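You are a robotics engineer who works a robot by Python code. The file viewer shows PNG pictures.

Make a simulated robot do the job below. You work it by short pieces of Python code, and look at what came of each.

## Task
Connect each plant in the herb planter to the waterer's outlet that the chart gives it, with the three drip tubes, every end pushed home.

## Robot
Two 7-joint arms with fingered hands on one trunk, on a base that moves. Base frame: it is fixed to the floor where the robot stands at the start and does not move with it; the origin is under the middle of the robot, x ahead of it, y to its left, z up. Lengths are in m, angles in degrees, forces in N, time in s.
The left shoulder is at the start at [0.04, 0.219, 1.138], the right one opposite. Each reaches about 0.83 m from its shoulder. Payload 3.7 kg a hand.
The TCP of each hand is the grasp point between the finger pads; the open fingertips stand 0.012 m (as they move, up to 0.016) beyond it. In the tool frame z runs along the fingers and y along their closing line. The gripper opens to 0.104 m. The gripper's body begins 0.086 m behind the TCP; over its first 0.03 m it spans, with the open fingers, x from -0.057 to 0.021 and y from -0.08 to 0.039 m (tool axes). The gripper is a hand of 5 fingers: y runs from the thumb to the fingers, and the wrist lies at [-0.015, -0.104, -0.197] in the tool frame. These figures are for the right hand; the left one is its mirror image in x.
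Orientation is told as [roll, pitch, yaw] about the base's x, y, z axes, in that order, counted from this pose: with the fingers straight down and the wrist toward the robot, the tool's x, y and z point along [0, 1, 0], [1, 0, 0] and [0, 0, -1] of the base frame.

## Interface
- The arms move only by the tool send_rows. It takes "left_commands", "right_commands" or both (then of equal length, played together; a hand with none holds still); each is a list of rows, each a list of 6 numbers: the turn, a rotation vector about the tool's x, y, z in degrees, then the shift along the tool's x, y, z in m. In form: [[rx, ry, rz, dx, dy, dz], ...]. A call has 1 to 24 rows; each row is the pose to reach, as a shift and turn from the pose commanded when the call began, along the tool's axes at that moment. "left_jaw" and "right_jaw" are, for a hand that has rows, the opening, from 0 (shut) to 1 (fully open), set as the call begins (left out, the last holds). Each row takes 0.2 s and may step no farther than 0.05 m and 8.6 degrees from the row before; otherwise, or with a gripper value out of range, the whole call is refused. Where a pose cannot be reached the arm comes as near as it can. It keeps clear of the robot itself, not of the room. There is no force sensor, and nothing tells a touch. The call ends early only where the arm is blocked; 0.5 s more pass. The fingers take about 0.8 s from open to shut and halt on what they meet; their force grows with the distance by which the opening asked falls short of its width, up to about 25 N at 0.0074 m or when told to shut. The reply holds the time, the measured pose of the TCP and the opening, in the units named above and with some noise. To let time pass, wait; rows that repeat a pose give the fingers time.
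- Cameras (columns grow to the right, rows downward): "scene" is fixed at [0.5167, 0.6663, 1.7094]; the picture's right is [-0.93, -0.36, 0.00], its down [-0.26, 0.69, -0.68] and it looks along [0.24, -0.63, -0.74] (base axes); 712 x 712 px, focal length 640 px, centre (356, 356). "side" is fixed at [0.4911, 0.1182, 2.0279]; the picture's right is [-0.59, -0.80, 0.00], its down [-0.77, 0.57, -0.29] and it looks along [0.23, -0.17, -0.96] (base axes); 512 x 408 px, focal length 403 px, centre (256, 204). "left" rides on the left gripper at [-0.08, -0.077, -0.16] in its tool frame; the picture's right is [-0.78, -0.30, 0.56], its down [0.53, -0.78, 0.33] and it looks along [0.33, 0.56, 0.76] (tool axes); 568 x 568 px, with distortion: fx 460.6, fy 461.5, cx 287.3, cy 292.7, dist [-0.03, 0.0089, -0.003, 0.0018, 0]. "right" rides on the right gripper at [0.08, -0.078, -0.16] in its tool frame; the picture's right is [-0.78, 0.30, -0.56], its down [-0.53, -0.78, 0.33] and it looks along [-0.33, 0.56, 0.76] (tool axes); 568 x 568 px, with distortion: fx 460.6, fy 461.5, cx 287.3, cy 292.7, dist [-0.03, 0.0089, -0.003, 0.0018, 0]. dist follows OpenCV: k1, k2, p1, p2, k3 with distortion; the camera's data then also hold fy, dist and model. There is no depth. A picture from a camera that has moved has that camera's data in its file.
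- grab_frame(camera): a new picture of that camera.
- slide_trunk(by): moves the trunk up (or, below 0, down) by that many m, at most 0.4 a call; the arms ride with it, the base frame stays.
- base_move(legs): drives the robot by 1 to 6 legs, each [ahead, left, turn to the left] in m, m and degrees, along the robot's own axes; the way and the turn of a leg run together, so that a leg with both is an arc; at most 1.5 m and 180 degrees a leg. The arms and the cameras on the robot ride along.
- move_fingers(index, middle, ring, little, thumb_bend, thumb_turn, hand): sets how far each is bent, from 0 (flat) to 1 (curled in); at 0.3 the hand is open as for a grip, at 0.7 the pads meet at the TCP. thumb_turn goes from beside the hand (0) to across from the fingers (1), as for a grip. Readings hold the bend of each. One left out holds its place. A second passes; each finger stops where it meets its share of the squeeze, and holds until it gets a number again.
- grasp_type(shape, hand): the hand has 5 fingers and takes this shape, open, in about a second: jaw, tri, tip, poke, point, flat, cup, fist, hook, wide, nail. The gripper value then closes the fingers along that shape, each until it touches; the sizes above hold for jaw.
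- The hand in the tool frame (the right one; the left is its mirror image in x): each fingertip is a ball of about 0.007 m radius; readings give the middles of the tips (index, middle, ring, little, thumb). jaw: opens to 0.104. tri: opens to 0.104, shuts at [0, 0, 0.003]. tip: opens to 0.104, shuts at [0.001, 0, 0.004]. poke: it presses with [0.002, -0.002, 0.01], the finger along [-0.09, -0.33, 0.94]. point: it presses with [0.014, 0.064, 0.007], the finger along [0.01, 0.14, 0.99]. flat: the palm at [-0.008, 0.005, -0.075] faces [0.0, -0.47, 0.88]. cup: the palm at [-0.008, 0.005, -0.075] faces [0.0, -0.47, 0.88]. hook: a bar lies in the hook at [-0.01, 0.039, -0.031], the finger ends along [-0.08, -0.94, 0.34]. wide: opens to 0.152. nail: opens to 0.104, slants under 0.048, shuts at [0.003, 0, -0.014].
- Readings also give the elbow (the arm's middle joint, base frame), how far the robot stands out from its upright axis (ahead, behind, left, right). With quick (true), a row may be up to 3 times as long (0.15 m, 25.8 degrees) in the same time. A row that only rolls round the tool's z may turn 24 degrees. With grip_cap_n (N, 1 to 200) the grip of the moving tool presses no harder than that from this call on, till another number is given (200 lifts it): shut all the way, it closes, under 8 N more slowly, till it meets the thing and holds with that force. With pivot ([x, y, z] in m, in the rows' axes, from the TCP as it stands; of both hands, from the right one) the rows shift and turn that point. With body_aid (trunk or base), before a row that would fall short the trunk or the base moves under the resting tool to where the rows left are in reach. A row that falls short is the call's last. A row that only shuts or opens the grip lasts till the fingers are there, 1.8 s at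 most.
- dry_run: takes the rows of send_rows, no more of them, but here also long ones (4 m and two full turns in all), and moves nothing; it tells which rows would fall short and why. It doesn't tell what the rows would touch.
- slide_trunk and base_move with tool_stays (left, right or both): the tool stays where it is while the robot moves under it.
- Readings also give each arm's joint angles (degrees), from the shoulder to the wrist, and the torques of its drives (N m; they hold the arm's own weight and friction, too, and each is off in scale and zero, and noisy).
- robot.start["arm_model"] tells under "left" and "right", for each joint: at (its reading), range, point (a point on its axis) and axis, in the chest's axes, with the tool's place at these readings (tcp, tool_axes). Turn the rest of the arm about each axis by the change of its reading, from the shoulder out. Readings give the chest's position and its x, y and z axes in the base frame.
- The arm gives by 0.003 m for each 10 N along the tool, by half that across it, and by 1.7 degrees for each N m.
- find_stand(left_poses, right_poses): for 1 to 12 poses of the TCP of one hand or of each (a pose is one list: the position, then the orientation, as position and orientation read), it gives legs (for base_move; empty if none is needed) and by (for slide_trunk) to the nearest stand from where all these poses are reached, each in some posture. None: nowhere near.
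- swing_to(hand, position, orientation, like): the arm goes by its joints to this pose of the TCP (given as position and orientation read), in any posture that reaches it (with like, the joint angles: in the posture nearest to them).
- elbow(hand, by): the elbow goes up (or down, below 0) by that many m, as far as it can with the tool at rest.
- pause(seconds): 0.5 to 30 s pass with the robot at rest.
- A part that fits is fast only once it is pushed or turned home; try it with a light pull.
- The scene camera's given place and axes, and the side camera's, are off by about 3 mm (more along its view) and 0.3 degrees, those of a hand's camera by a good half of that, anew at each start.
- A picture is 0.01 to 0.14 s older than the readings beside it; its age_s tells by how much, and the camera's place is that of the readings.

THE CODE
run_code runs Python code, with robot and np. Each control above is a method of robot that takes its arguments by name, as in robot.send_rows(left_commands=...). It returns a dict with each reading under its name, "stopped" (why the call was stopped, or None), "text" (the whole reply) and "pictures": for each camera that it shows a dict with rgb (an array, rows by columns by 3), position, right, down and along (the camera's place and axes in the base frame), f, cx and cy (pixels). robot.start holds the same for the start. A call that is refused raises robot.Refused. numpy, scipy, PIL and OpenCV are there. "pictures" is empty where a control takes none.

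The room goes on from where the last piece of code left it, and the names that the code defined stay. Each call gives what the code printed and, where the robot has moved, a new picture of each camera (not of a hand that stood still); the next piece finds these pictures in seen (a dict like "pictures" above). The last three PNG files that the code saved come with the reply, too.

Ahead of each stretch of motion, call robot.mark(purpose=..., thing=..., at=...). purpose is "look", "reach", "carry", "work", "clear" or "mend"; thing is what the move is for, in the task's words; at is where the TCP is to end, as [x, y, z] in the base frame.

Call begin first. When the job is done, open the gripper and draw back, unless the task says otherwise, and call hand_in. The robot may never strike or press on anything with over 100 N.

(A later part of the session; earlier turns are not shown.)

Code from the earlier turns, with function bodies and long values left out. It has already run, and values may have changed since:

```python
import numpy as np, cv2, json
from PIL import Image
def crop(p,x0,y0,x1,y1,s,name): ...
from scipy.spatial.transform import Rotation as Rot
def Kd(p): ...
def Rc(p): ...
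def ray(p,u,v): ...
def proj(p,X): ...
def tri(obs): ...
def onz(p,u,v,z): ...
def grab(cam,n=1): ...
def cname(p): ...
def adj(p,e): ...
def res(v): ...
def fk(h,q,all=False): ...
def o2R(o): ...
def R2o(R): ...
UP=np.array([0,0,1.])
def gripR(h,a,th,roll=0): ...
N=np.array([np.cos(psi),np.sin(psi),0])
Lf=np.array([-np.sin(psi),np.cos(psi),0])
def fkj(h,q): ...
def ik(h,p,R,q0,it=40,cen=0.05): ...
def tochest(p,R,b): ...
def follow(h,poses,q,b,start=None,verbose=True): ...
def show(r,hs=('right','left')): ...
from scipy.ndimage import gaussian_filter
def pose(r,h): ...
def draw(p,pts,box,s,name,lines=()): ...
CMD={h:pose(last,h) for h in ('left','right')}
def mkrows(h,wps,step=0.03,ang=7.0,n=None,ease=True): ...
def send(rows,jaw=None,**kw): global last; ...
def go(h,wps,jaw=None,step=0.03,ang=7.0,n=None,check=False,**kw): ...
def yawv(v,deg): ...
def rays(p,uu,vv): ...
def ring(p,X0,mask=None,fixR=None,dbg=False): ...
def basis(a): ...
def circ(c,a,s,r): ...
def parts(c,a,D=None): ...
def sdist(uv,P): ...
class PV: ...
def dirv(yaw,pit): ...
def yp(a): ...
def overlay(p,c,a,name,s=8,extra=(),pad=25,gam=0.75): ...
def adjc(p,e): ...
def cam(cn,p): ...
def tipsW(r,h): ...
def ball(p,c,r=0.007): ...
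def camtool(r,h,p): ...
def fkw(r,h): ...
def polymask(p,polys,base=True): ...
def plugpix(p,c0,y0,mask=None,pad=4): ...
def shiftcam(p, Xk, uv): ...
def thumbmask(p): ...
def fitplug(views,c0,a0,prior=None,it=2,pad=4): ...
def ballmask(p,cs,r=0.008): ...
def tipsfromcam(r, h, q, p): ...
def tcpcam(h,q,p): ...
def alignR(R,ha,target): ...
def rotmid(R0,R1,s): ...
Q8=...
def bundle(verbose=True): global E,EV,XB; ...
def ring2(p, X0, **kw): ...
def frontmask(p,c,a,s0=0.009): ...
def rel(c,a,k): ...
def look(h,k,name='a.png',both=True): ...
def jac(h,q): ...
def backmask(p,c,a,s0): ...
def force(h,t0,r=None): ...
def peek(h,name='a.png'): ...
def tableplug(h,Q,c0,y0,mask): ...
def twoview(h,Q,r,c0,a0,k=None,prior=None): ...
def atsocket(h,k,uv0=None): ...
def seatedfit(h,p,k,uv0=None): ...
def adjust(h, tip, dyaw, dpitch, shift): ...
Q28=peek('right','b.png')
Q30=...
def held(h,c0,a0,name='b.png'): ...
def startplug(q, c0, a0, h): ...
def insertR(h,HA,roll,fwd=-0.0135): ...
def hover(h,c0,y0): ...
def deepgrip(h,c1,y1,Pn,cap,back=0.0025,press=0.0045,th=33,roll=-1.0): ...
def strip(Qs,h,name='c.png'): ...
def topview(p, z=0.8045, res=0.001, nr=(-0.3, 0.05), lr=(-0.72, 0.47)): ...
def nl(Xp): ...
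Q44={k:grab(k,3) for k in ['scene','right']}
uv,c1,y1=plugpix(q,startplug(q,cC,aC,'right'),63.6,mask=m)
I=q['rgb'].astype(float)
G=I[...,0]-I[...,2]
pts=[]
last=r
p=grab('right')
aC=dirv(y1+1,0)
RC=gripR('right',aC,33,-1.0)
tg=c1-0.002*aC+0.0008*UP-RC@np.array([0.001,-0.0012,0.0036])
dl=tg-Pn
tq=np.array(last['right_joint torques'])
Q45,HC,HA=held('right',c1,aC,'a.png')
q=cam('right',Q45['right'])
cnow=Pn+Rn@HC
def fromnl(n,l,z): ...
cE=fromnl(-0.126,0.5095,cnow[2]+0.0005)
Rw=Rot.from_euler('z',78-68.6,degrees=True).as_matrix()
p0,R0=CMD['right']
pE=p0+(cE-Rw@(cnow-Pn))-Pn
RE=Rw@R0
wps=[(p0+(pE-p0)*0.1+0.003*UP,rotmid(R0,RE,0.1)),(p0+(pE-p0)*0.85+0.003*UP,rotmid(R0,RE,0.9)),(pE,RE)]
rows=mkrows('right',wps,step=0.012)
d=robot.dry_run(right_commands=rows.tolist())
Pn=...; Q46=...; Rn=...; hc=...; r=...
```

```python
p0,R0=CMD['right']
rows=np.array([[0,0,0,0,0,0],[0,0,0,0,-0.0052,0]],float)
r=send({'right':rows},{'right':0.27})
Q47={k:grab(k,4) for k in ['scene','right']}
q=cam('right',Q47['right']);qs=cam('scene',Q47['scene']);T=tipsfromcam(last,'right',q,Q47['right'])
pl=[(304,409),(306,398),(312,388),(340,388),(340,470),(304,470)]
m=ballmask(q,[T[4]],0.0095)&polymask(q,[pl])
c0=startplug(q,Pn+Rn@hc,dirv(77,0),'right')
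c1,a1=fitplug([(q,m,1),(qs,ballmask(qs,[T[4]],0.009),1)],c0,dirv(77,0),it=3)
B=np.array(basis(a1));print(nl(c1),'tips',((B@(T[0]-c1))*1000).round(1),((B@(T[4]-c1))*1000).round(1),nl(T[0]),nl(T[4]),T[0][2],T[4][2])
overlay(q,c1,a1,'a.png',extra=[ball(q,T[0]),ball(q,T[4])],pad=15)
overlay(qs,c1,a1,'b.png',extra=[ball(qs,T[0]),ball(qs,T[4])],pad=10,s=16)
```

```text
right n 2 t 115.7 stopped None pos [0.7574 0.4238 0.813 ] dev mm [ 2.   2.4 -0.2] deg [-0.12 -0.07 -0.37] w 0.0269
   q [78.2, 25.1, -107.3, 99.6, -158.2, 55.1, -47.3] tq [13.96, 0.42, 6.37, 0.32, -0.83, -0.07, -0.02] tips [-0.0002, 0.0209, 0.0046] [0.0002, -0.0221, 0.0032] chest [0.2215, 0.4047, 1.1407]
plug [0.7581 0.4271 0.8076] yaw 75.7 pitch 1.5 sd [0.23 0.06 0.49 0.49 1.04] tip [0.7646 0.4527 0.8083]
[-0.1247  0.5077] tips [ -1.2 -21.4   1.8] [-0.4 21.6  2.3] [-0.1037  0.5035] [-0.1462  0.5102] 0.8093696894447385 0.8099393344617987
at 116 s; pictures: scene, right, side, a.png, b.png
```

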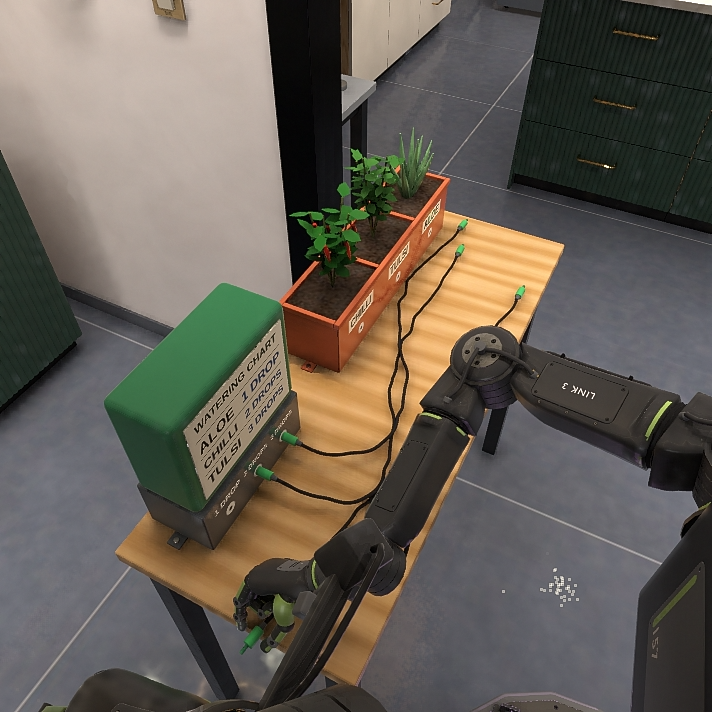

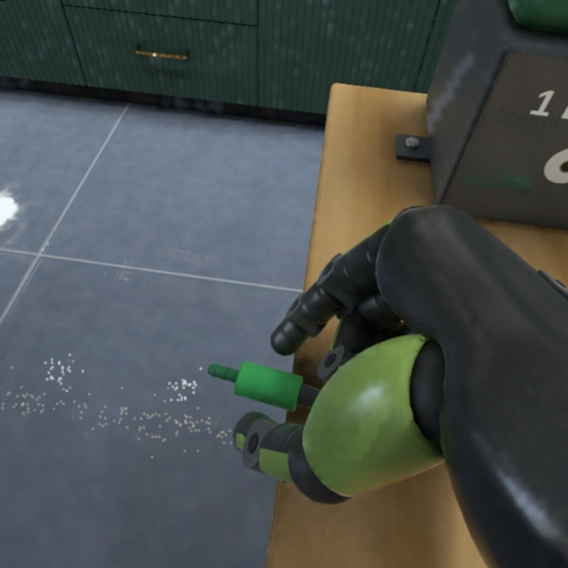

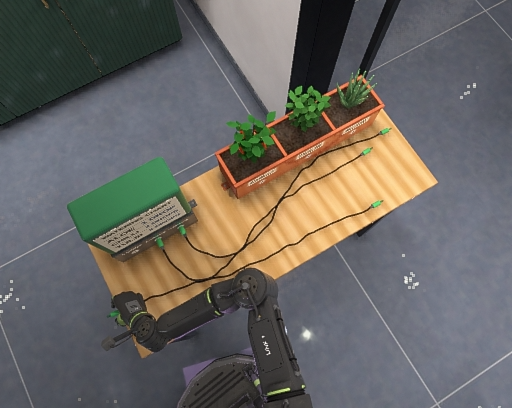

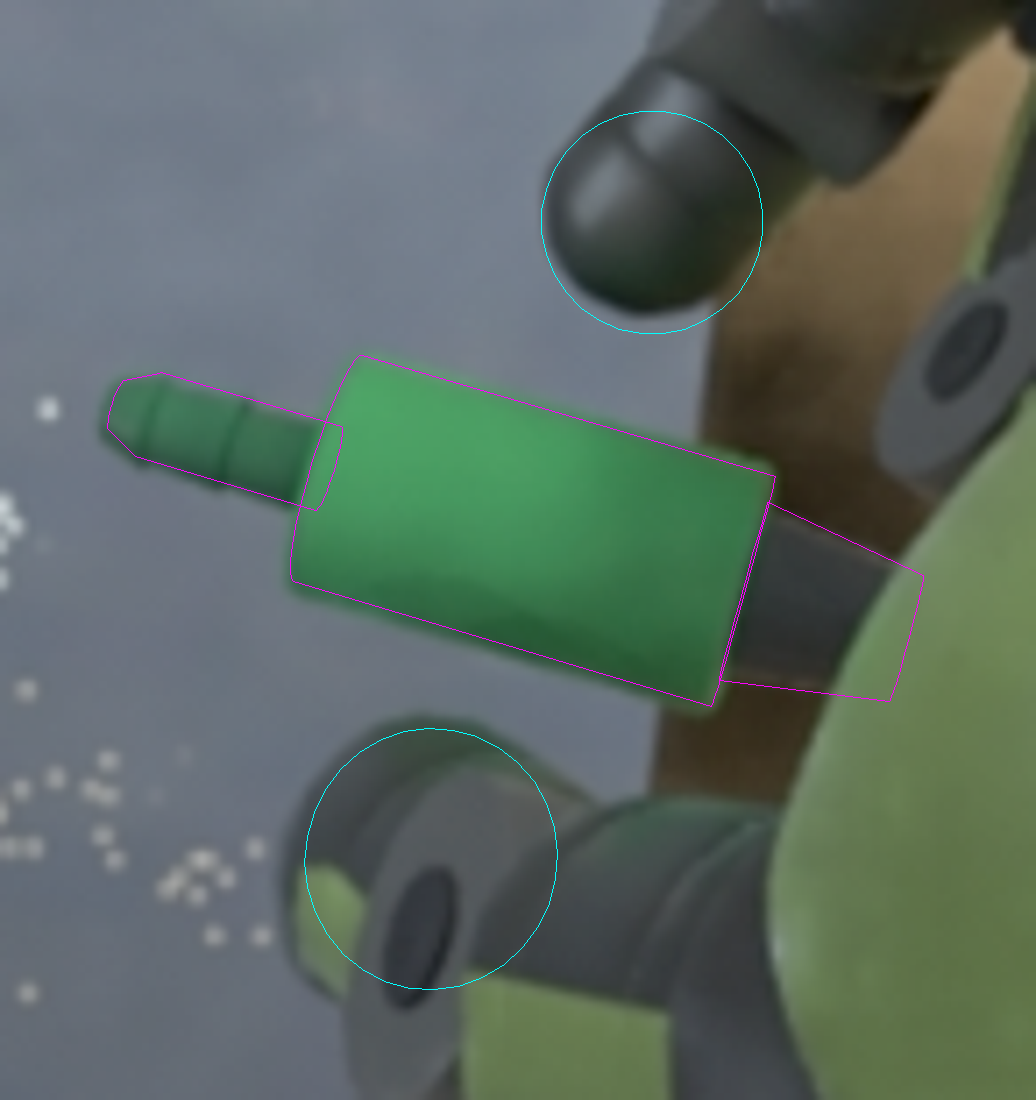

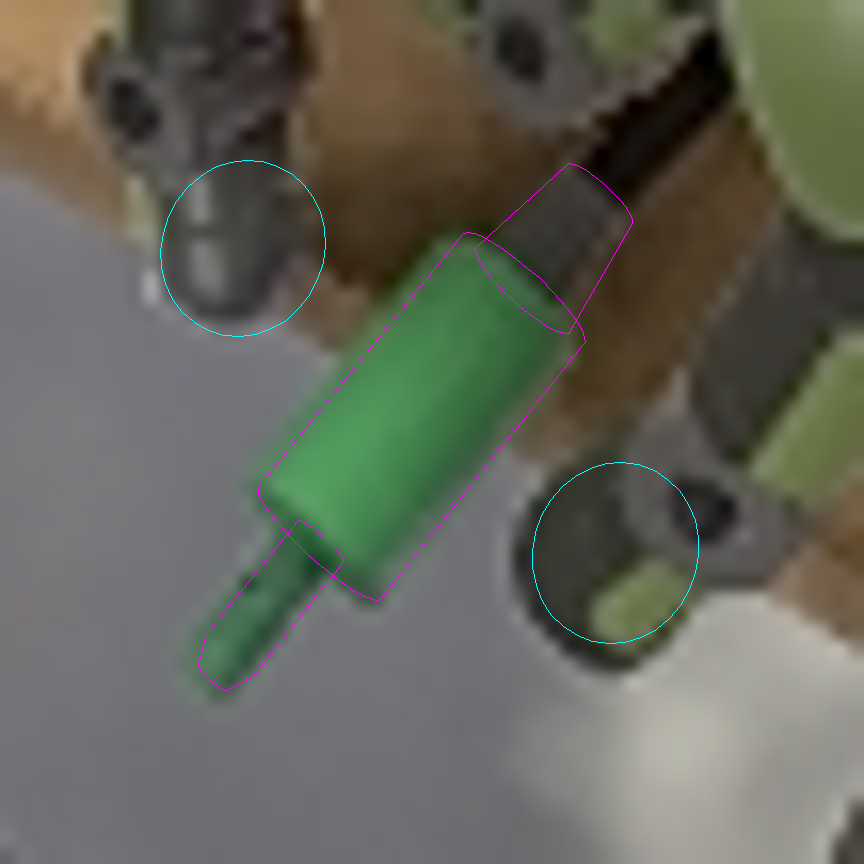

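```python
Pn,Rn=tcpcam('right',q,Q47['right']);mid=(T[0]+T[4])/2
ah=dirv(75.7,0);Rw=Rot.from_rotvec(np.radians(-9)*ah).as_matrix()
p0,R0=CMD['right'];sh=-0.0032*UP-0.0005*ah
p1=p0+(mid+Rw@(Pn-mid)-Pn)+sh;R1=Rw@R0
print((R1@np.array([0,0.02,0]))[2])
tq=np.array(last['right_joint torques'])
r=go('right',[(p1,R1)],n=3);force('right',tq)
r=send({'right':np.zeros((2,6))},{'right':0.0},grip_cap_n=25);force('right',tq)
Q48={k:grab(k,4) for k in ['scene','right']}
hc,ha=twoview('right',Q48,last,startplug(cam('right',Q48['right']),c1,a1,'right'),dirv(77,1))
strip([Q46['right'],Q48['right'],Q28['right'],Q8['right']],'right')
```

```text
0.003472121393964949
right n 3 t 117.3 stopped None pos [0.757  0.4258 0.8123] dev mm [2.2 4.8 2.3] deg [-0.09  2.62 -0.67] w 0.0264
   q [103.8, 3.4, -146.2, 101.2, -163.7, 50.6, -1.7] tq [15.07, 0.3, 3.87, -1.93, -0.57, 0.77, -0.05] tips [-0.0002, 0.0209, 0.0046] [0.0002, -0.0221, 0.0032] chest [0.221, 0.4048, 1.1384]
force n,l,up [ 6.3 -0.8 -3.1]
right n 2 t 119.3 stopped None pos [0.7573 0.4255 0.8125] dev mm [2.5 4.5 2.5] deg [-0.09  2.62 -0.67] w 0.0075
   q [103.9, 3.5, -146.1, 101.4, -163.8, 50.8, -1.7] tq [14.05, 1.35, 3.17, -2.04, -0.58, 0.67, -0.02] tips [0.0008, 0.0109, 0.0035] [0.0, -0.0114, 0.0016] chest [0.221, 0.4048, 1.1384]
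force n,l,up [ 7.5 -0.  -4.9]
plug [0.7561 0.4272 0.8073] yaw 76.6 pitch 0.8 sd [0.43 0.1  0.68 0.74 1.2 ] tip [0.7623 0.453  0.8077]
tips in plug frame (axial,left,up) mm [  1.3 -11.9   4.3] [ 0.7 10.5  2.6]
in hand [-2.1978 -1.3482  4.8841] [ 0.8542 -0.0474  0.5177] tcp [0.7565 0.4263 0.8127]
at 119 s; pictures: scene, right, side, a.png, c.png
```

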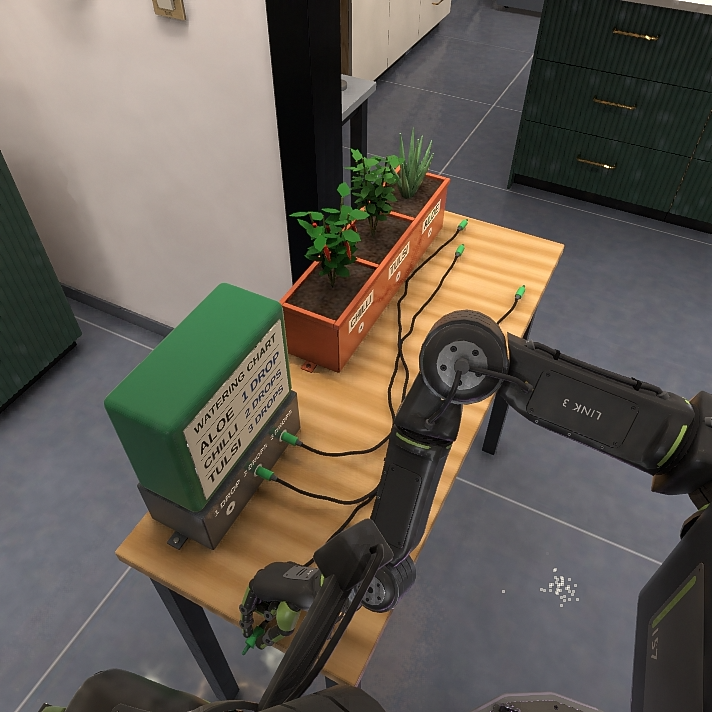

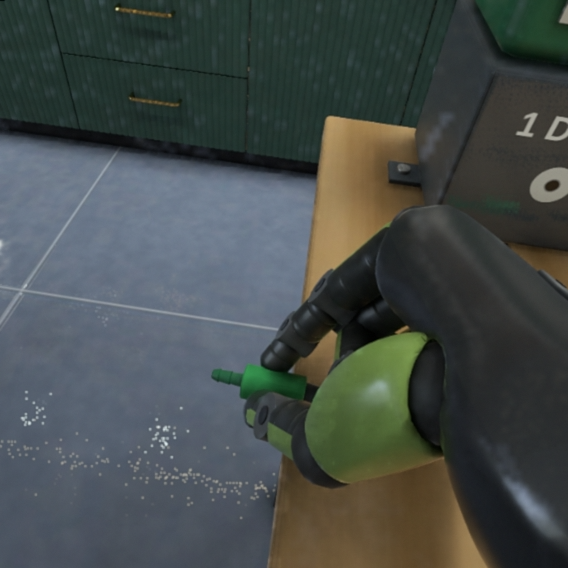

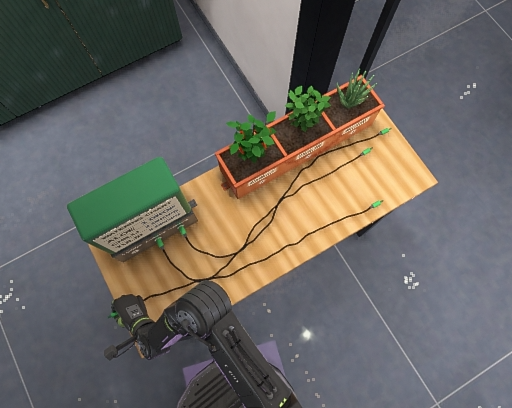

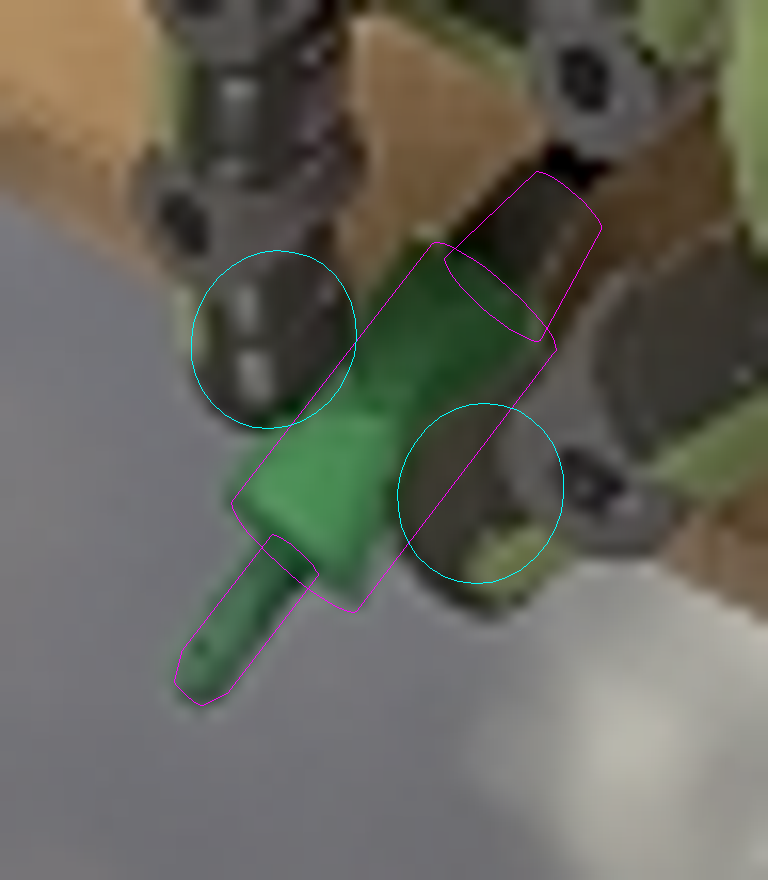

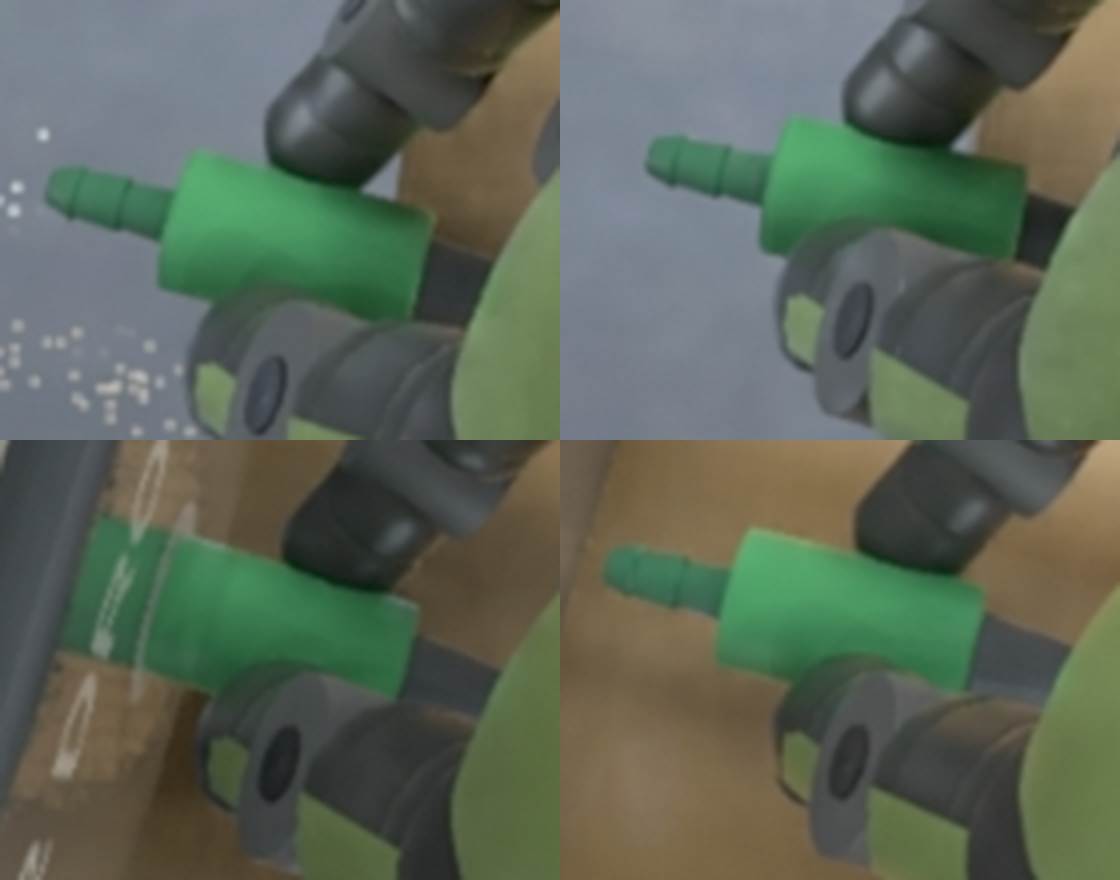

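```python
d=robot.dry_run(right_commands=[[0,0,0,0,0,0]]);print(d['text'])
print('by CMD',[(CMD['right'][0]+CMD['right'][1]@np.array(t)).round(4) for t in last['right_fingertips']][::4])
print('by reading',[t.round(4) for t in tipsW(last,'right')][::4])
RE=gripR('right',dirv(83,0),33,1.0)
cE=fromnl(-0.129,0.5135,0.8078)
DEV=np.array([0.002,0.0026,-0.0003])
pE=cE-RE@hc-DEV;print(pE,CMD['right'][0])
rows=mkrows('right',[(pE,RE)],n=4)
d=robot.dry_run(right_commands=rows.tolist());print(d['text'])
b=(0.221,0.4048,0.7,1.1384)
follow('right',[('edge',pE+DEV,RE),('low',pE+DEV-0.006*UP,RE)],last['right_joint angles'],b)
```

```text
every row is in reach
right fingertips at the last pose, as now bent (base frame): [[0.767, 0.425, 0.81], [0.736, 0.391, 0.856], [0.729, 0.375, 0.851], [0.726, 0.363, 0.849], [0.746, 0.429, 0.809]]
by CMD [array([0.7662, 0.4205, 0.8094]), array([0.7444, 0.4248, 0.8067])]
by reading [array([0.7687, 0.4248, 0.8114]), array([0.7469, 0.4294, 0.8097])]
[0.7538 0.4297 0.8134] [0.7548 0.421  0.81  ]
every row is in reach
right fingertips at the last pose, as now bent (base frame): [[0.766, 0.435, 0.812], [0.749, 0.396, 0.86], [0.744, 0.379, 0.856], [0.742, 0.367, 0.854], [0.744, 0.436, 0.814]]
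   edge [  84.   25. -113.   97. -152.   42.  -52.] err 0.0000 elbow [ 0.33 -0.33 -0.04] wrist [ 0.42 -0.08 -0.17]
   low [  72.   27.  -98.   96. -152.   47.  -66.] err 0.0000 elbow [ 0.31 -0.35 -0.09] wrist [ 0.42 -0.08 -0.17]
at 119 s; pictures: scene, side
```

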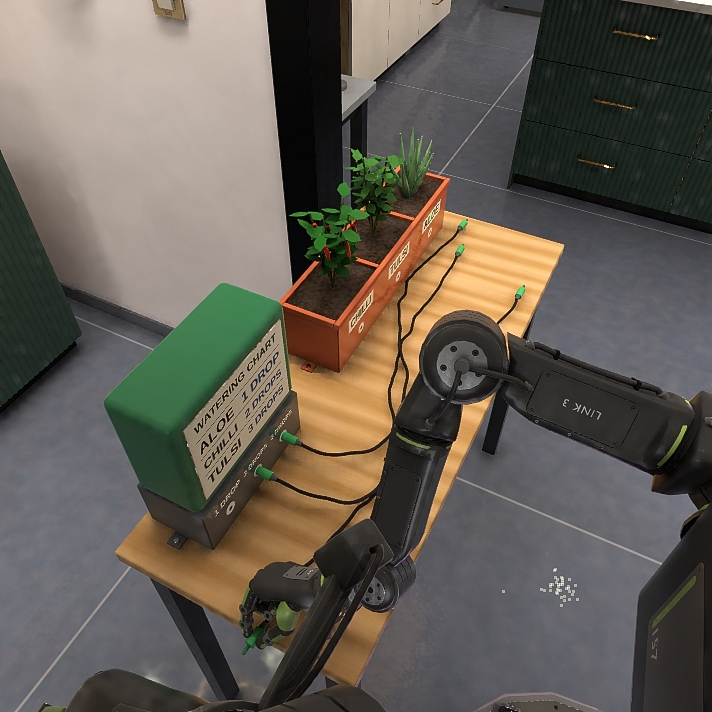

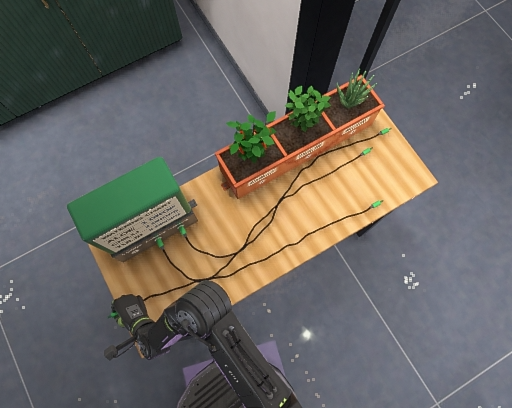

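```python
q=cam('right',Q48['right']);CMD['right']=tcpcam('right',q,Q48['right'])
pE=cE-RE@hc
r=go('right',[(pE,RE)],n=4,jaw=0.0,grip_cap_n=5)
r=send({'right':np.zeros((1,6))},{'right':0.27})
def free2(h,c0,a0,name=''):
    Q={k:grab(k,4) for k in ['scene',h]}
    q=cam(h,Q[h]);qs=cam('scene',Q['scene']);T=tipsfromcam(last,h,q,Q[h])
    pl=[(304,409),(306,398),(312,388),(340,388),(340,470),(304,470)]
    if h=='left':pl=[(574.6-x,y) for x,y in pl]
    m=ballmask(q,[T[4]],0.0095)&polymask(q,[pl])
    c0=startplug(q,c0,a0,h)
    c1,a1=fitplug([(q,m,1),(qs,ballmask(qs,[T[4]],0.009),1)],c0,a0,it=3)
    B=np.array(basis(a1));print(nl(c1),'tips',((B@(T[0]-c1))*1000).round(1),((B@(T[4]-c1))*1000).round(1),nl(T[0]),nl(T[4]),T[0][2],T[4][2])
    overlay(q,c1,a1,'a.png',extra=[ball(q,T[0]),ball(q,T[4])],pad=15)
    overlay(qs,c1,a1,'b.png',extra=[ball(qs,T[0]),ball(qs,T[4])],pad=10,s=16)
    return Q,c1,a1,T
Q49,c1,a1,T=free2('right',cE-0.002*UP,dirv(82,-2))
```

```text
right n 4 t 120.6 stopped None pos [0.7562 0.4297 0.8135] dev mm [ 0.4 -2.6  0.4] deg [ 0.1  -0.01 -0.  ] w 0.0085
   q [99.0, 16.0, -134.5, 97.7, -158.7, 34.7, -25.3] tq [14.65, 0.53, 5.48, -1.47, -0.67, 0.29, 0.03] tips [0.0014, 0.0107, 0.0038] [0.0026, -0.013, 0.003] chest [0.2202, 0.4045, 1.1352]
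right n 1 t 122.1 stopped None pos [0.7563 0.4302 0.8133] dev mm [ 0.5 -2.1  0.2] deg [ 0.1  -0.01 -0.1 ] w 0.027
   q [98.9, 16.0, -134.4, 97.7, -158.7, 34.8, -25.2] tq [15.01, 0.33, 5.16, -1.71, -0.66, 0.31, -0.01] tips [-0.0005, 0.0209, 0.0039] [-0.0003, -0.0208, 0.0028] chest [0.2202, 0.4047, 1.1352]
plug [0.7539 0.4332 0.8047] yaw 78.8 pitch -0.9 sd [0.24 0.1  0.55 0.43 1.01] tip [0.7591 0.4592 0.8042]
[-0.1295  0.5133] tips [  1.8 -22.7   4.6] [-1.7 18.8  6.2] [-0.1067  0.5132] [-0.1484  0.5133] 0.8092310686885353 0.8108518066447249
at 122 s; pictures: scene, right, side, a.png, b.png
```

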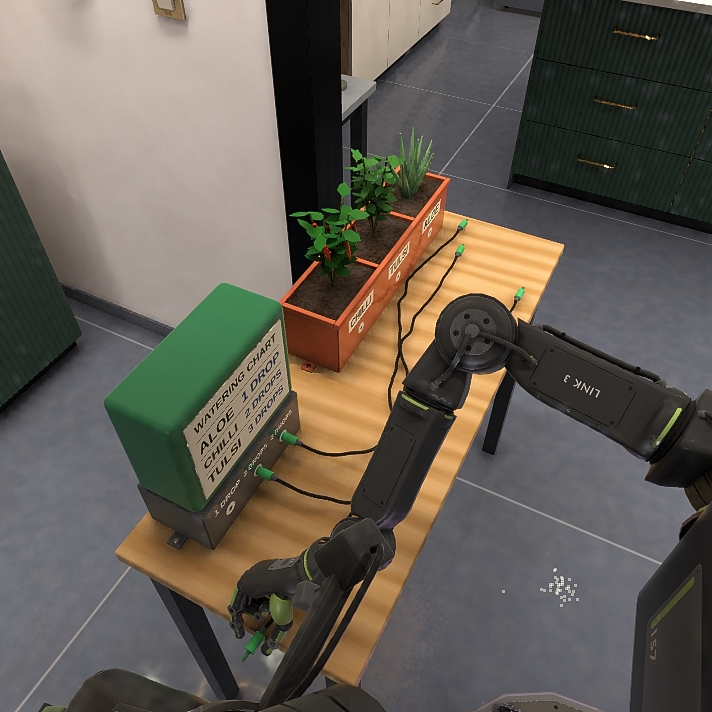

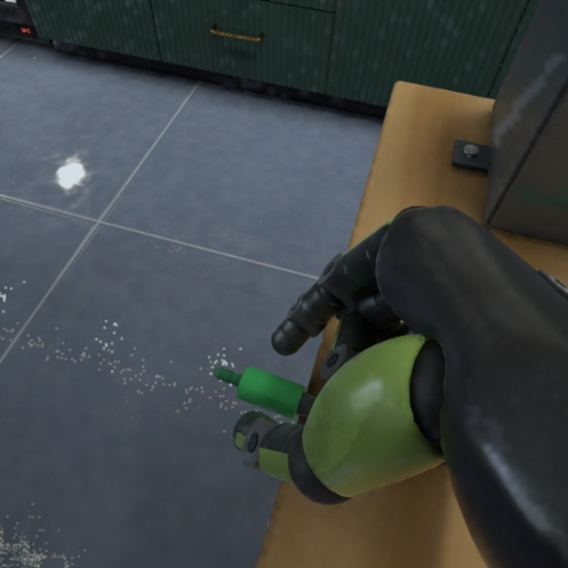

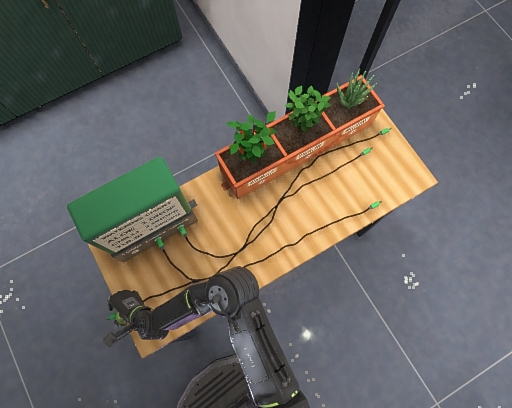

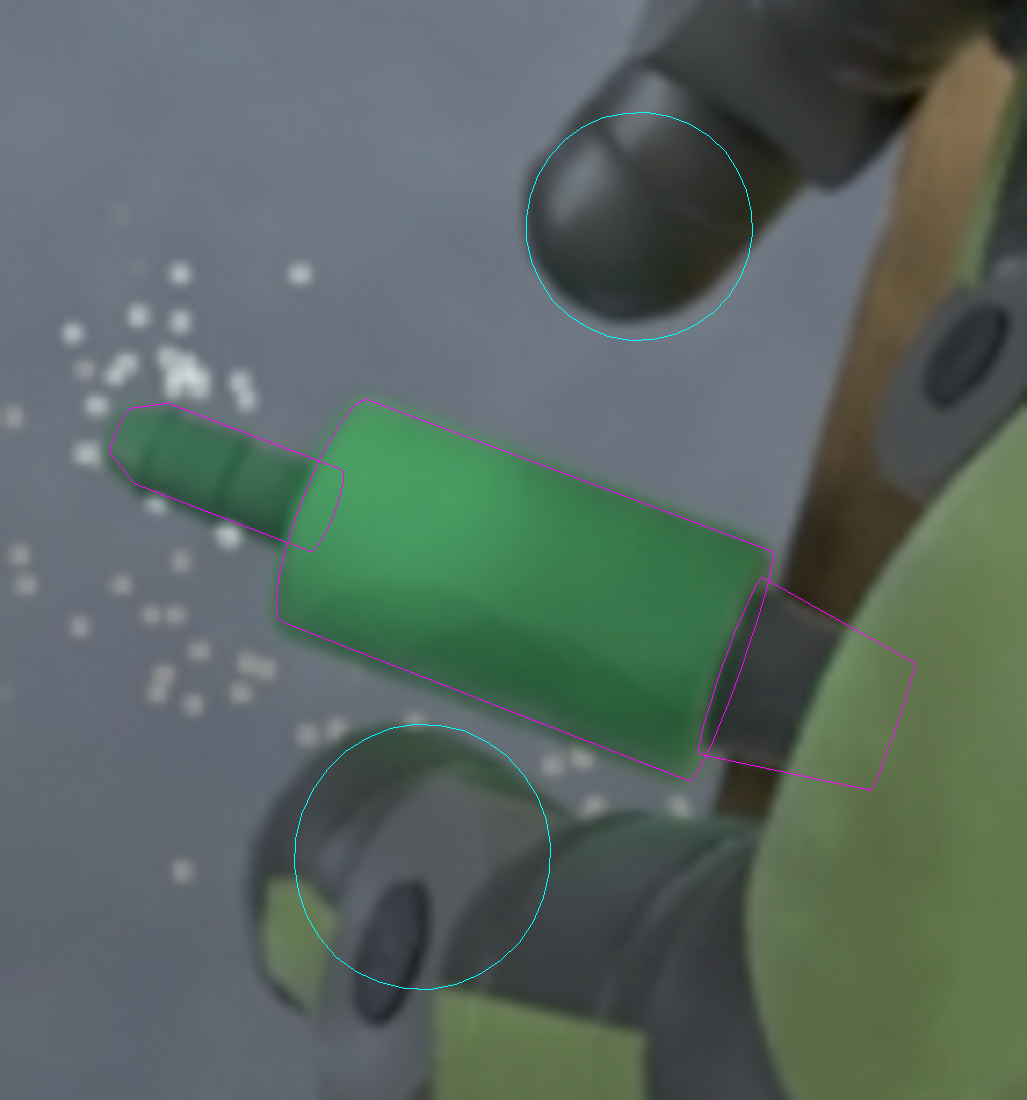

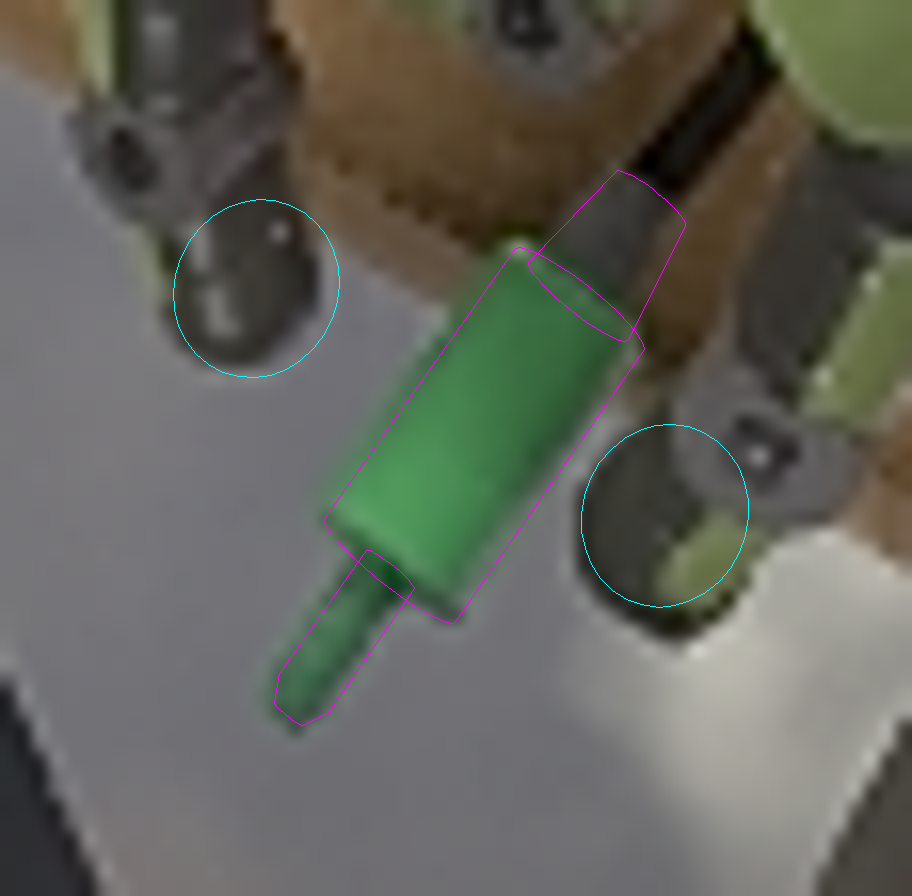

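```python
import inspect
Q50,c1,a1,T=free2('right',c1,a1)
Image.fromarray(Q50['scene']['rgb']).resize((1068,1068),Image.LANCZOS).save('c.png')
```

```text
plug [0.7539 0.4332 0.8047] yaw 78.8 pitch -0.9 sd [0.24 0.1  0.54 0.42 0.99] tip [0.759  0.4592 0.8043]
[-0.1295  0.5133] tips [  1.8 -22.7   4.6] [-1.7 18.8  6.1] [-0.1067  0.5132] [-0.1484  0.5133] 0.8092310686885353 0.8108518066447249
at 122 s; pictures: a.png, b.png, c.png
```

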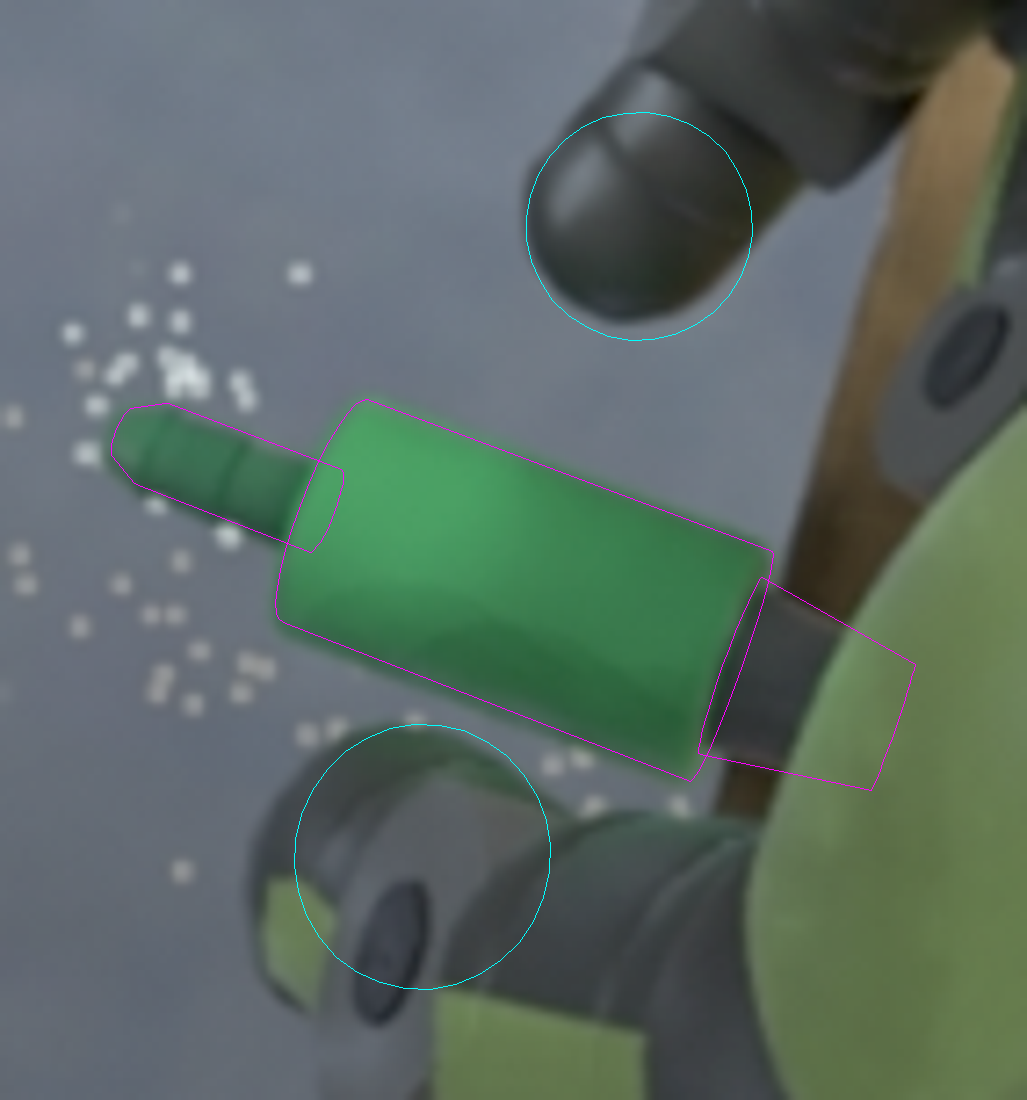

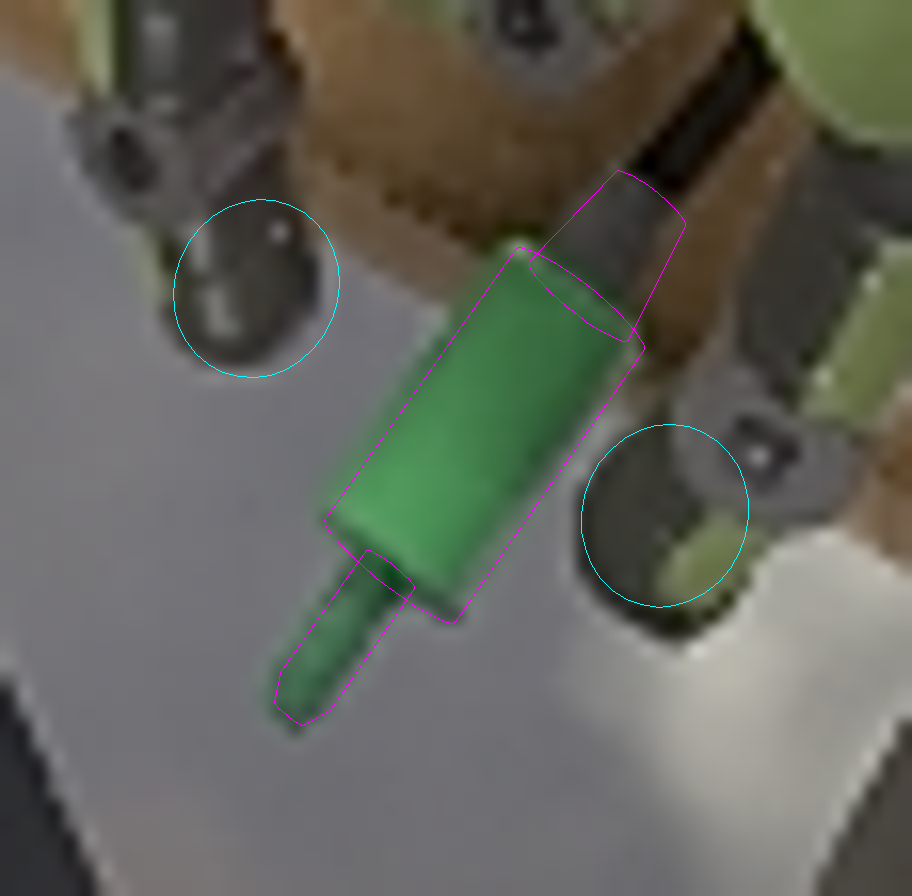

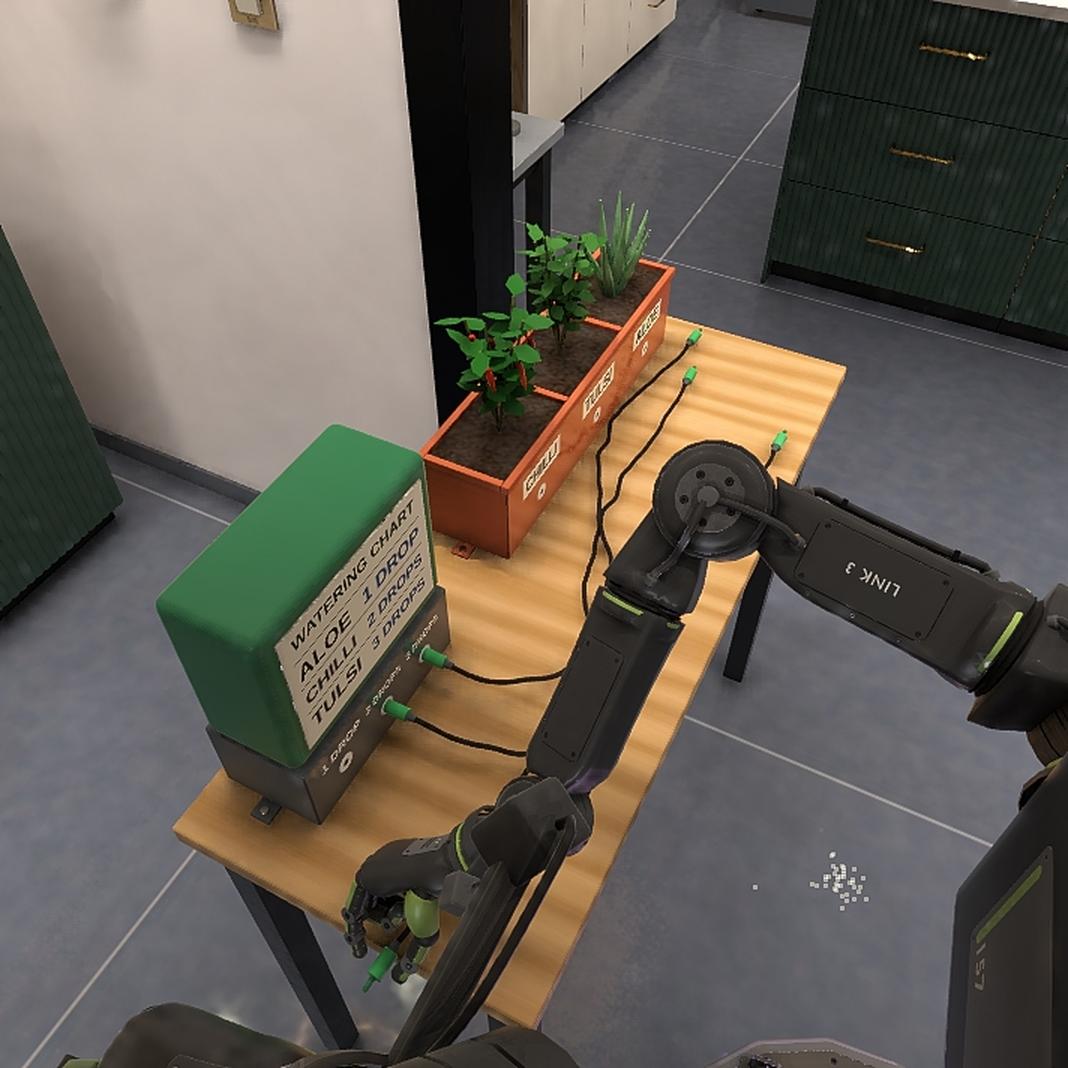

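```python
h='right'
p0,R0=CMD[h]
a,l_,u_=basis(a1)
Rg=gripR(h,dirv(79,0),33,1)
mid=(T[0]+T[4])/2
Pn,Rn=tcpcam(h,cam(h,Q50[h]),Q50[h])
off=Rn.T@(mid-Pn);print(off)
tg=c1-0.003*a-0.001*UP-Rg@off
pg=p0+(tg-Pn);print((tg-Pn)*1000)
go(h,[(pg,Rg)],n=3,check=True)
print([np.round(pg+Rg@np.array(t),4) for t in last['right_fingertips']])
print(last['right_fingertips'])
```

```text
[-0.0004  0.      0.0034]
[-2.6246 -2.6775 -6.2823]
every row is in reach
right fingertips at the last pose, as now bent (base frame): [[0.774, 0.427, 0.802], [0.744, 0.395, 0.843], [0.737, 0.379, 0.839], [0.734, 0.367, 0.838], [0.732, 0.434, 0.804]]
[array([0.7739, 0.4274, 0.8029]), array([0.7442, 0.3957, 0.8435]), array([0.7377, 0.3804, 0.8401]), array([0.7332, 0.3684, 0.839 ]), array([0.7329, 0.4349, 0.8046])]
[[-0.0005, 0.0209, 0.0039], [-0.0094, -0.0029, -0.0498], [-0.0249, -0.0063, -0.0558], [-0.0362, -0.0084, -0.0617], [-0.0003, -0.0208, 0.0028]]
at 122 s; pictures: scene, side
```

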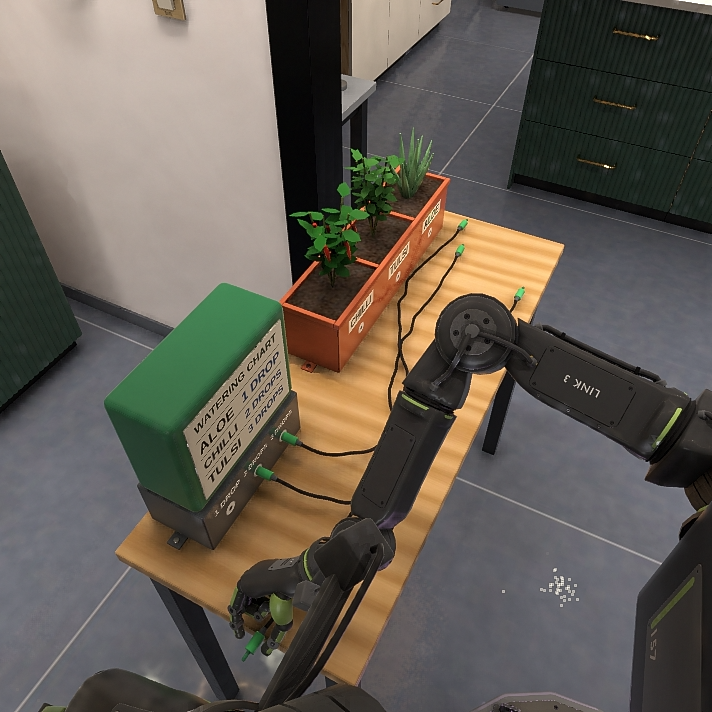

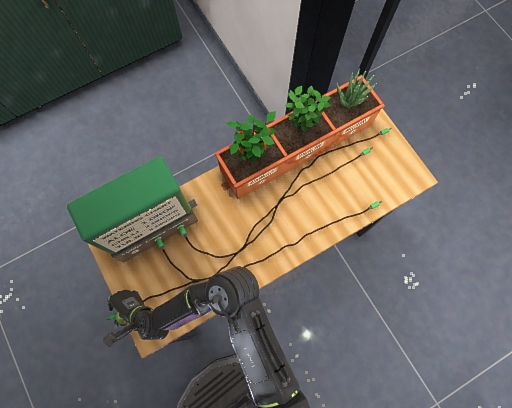

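```python
robot.mark(purpose='mend',thing='left end of the third drip tube',at=[float(x) for x in pg])
tq=np.array(last[h+'_joint torques'])
r=go(h,[(pg,Rg)],n=3);force(h,tq)
Q51,c1,a1,T=free2(h,c1,a1)
```

```text
right n 3 t 123.4 stopped None pos [0.753  0.4279 0.807 ] dev mm [-0.1 -1.8  0.2] deg [0.04 0.2  0.3 ] w 0.027
   q [93.0, 18.5, -128.2, 98.0, -157.4, 41.2, -30.6] tq [15.26, 0.54, 5.58, -0.8, -0.75, 0.28, 0.04] tips [-0.0005, 0.0209, 0.0039] [-0.0003, -0.0208, 0.0028] chest [0.2229, 0.4041, 1.142]
force n,l,up [-2.4 -1.8  3.5]
plug [0.7542 0.4341 0.8067] yaw 78.6 pitch -1.9 sd [0.22 0.09 0.48 0.42 0.92] tip [0.7594 0.46   0.8058]
[-0.1294  0.5142] tips [ -1.7 -20.6  -3. ] [-2.8 21.  -1.3] [-0.109   0.5106] [-0.1505  0.5133] 0.803762452096818 0.8055652872495498
at 123 s; pictures: scene, right, side, a.png, b.png
```

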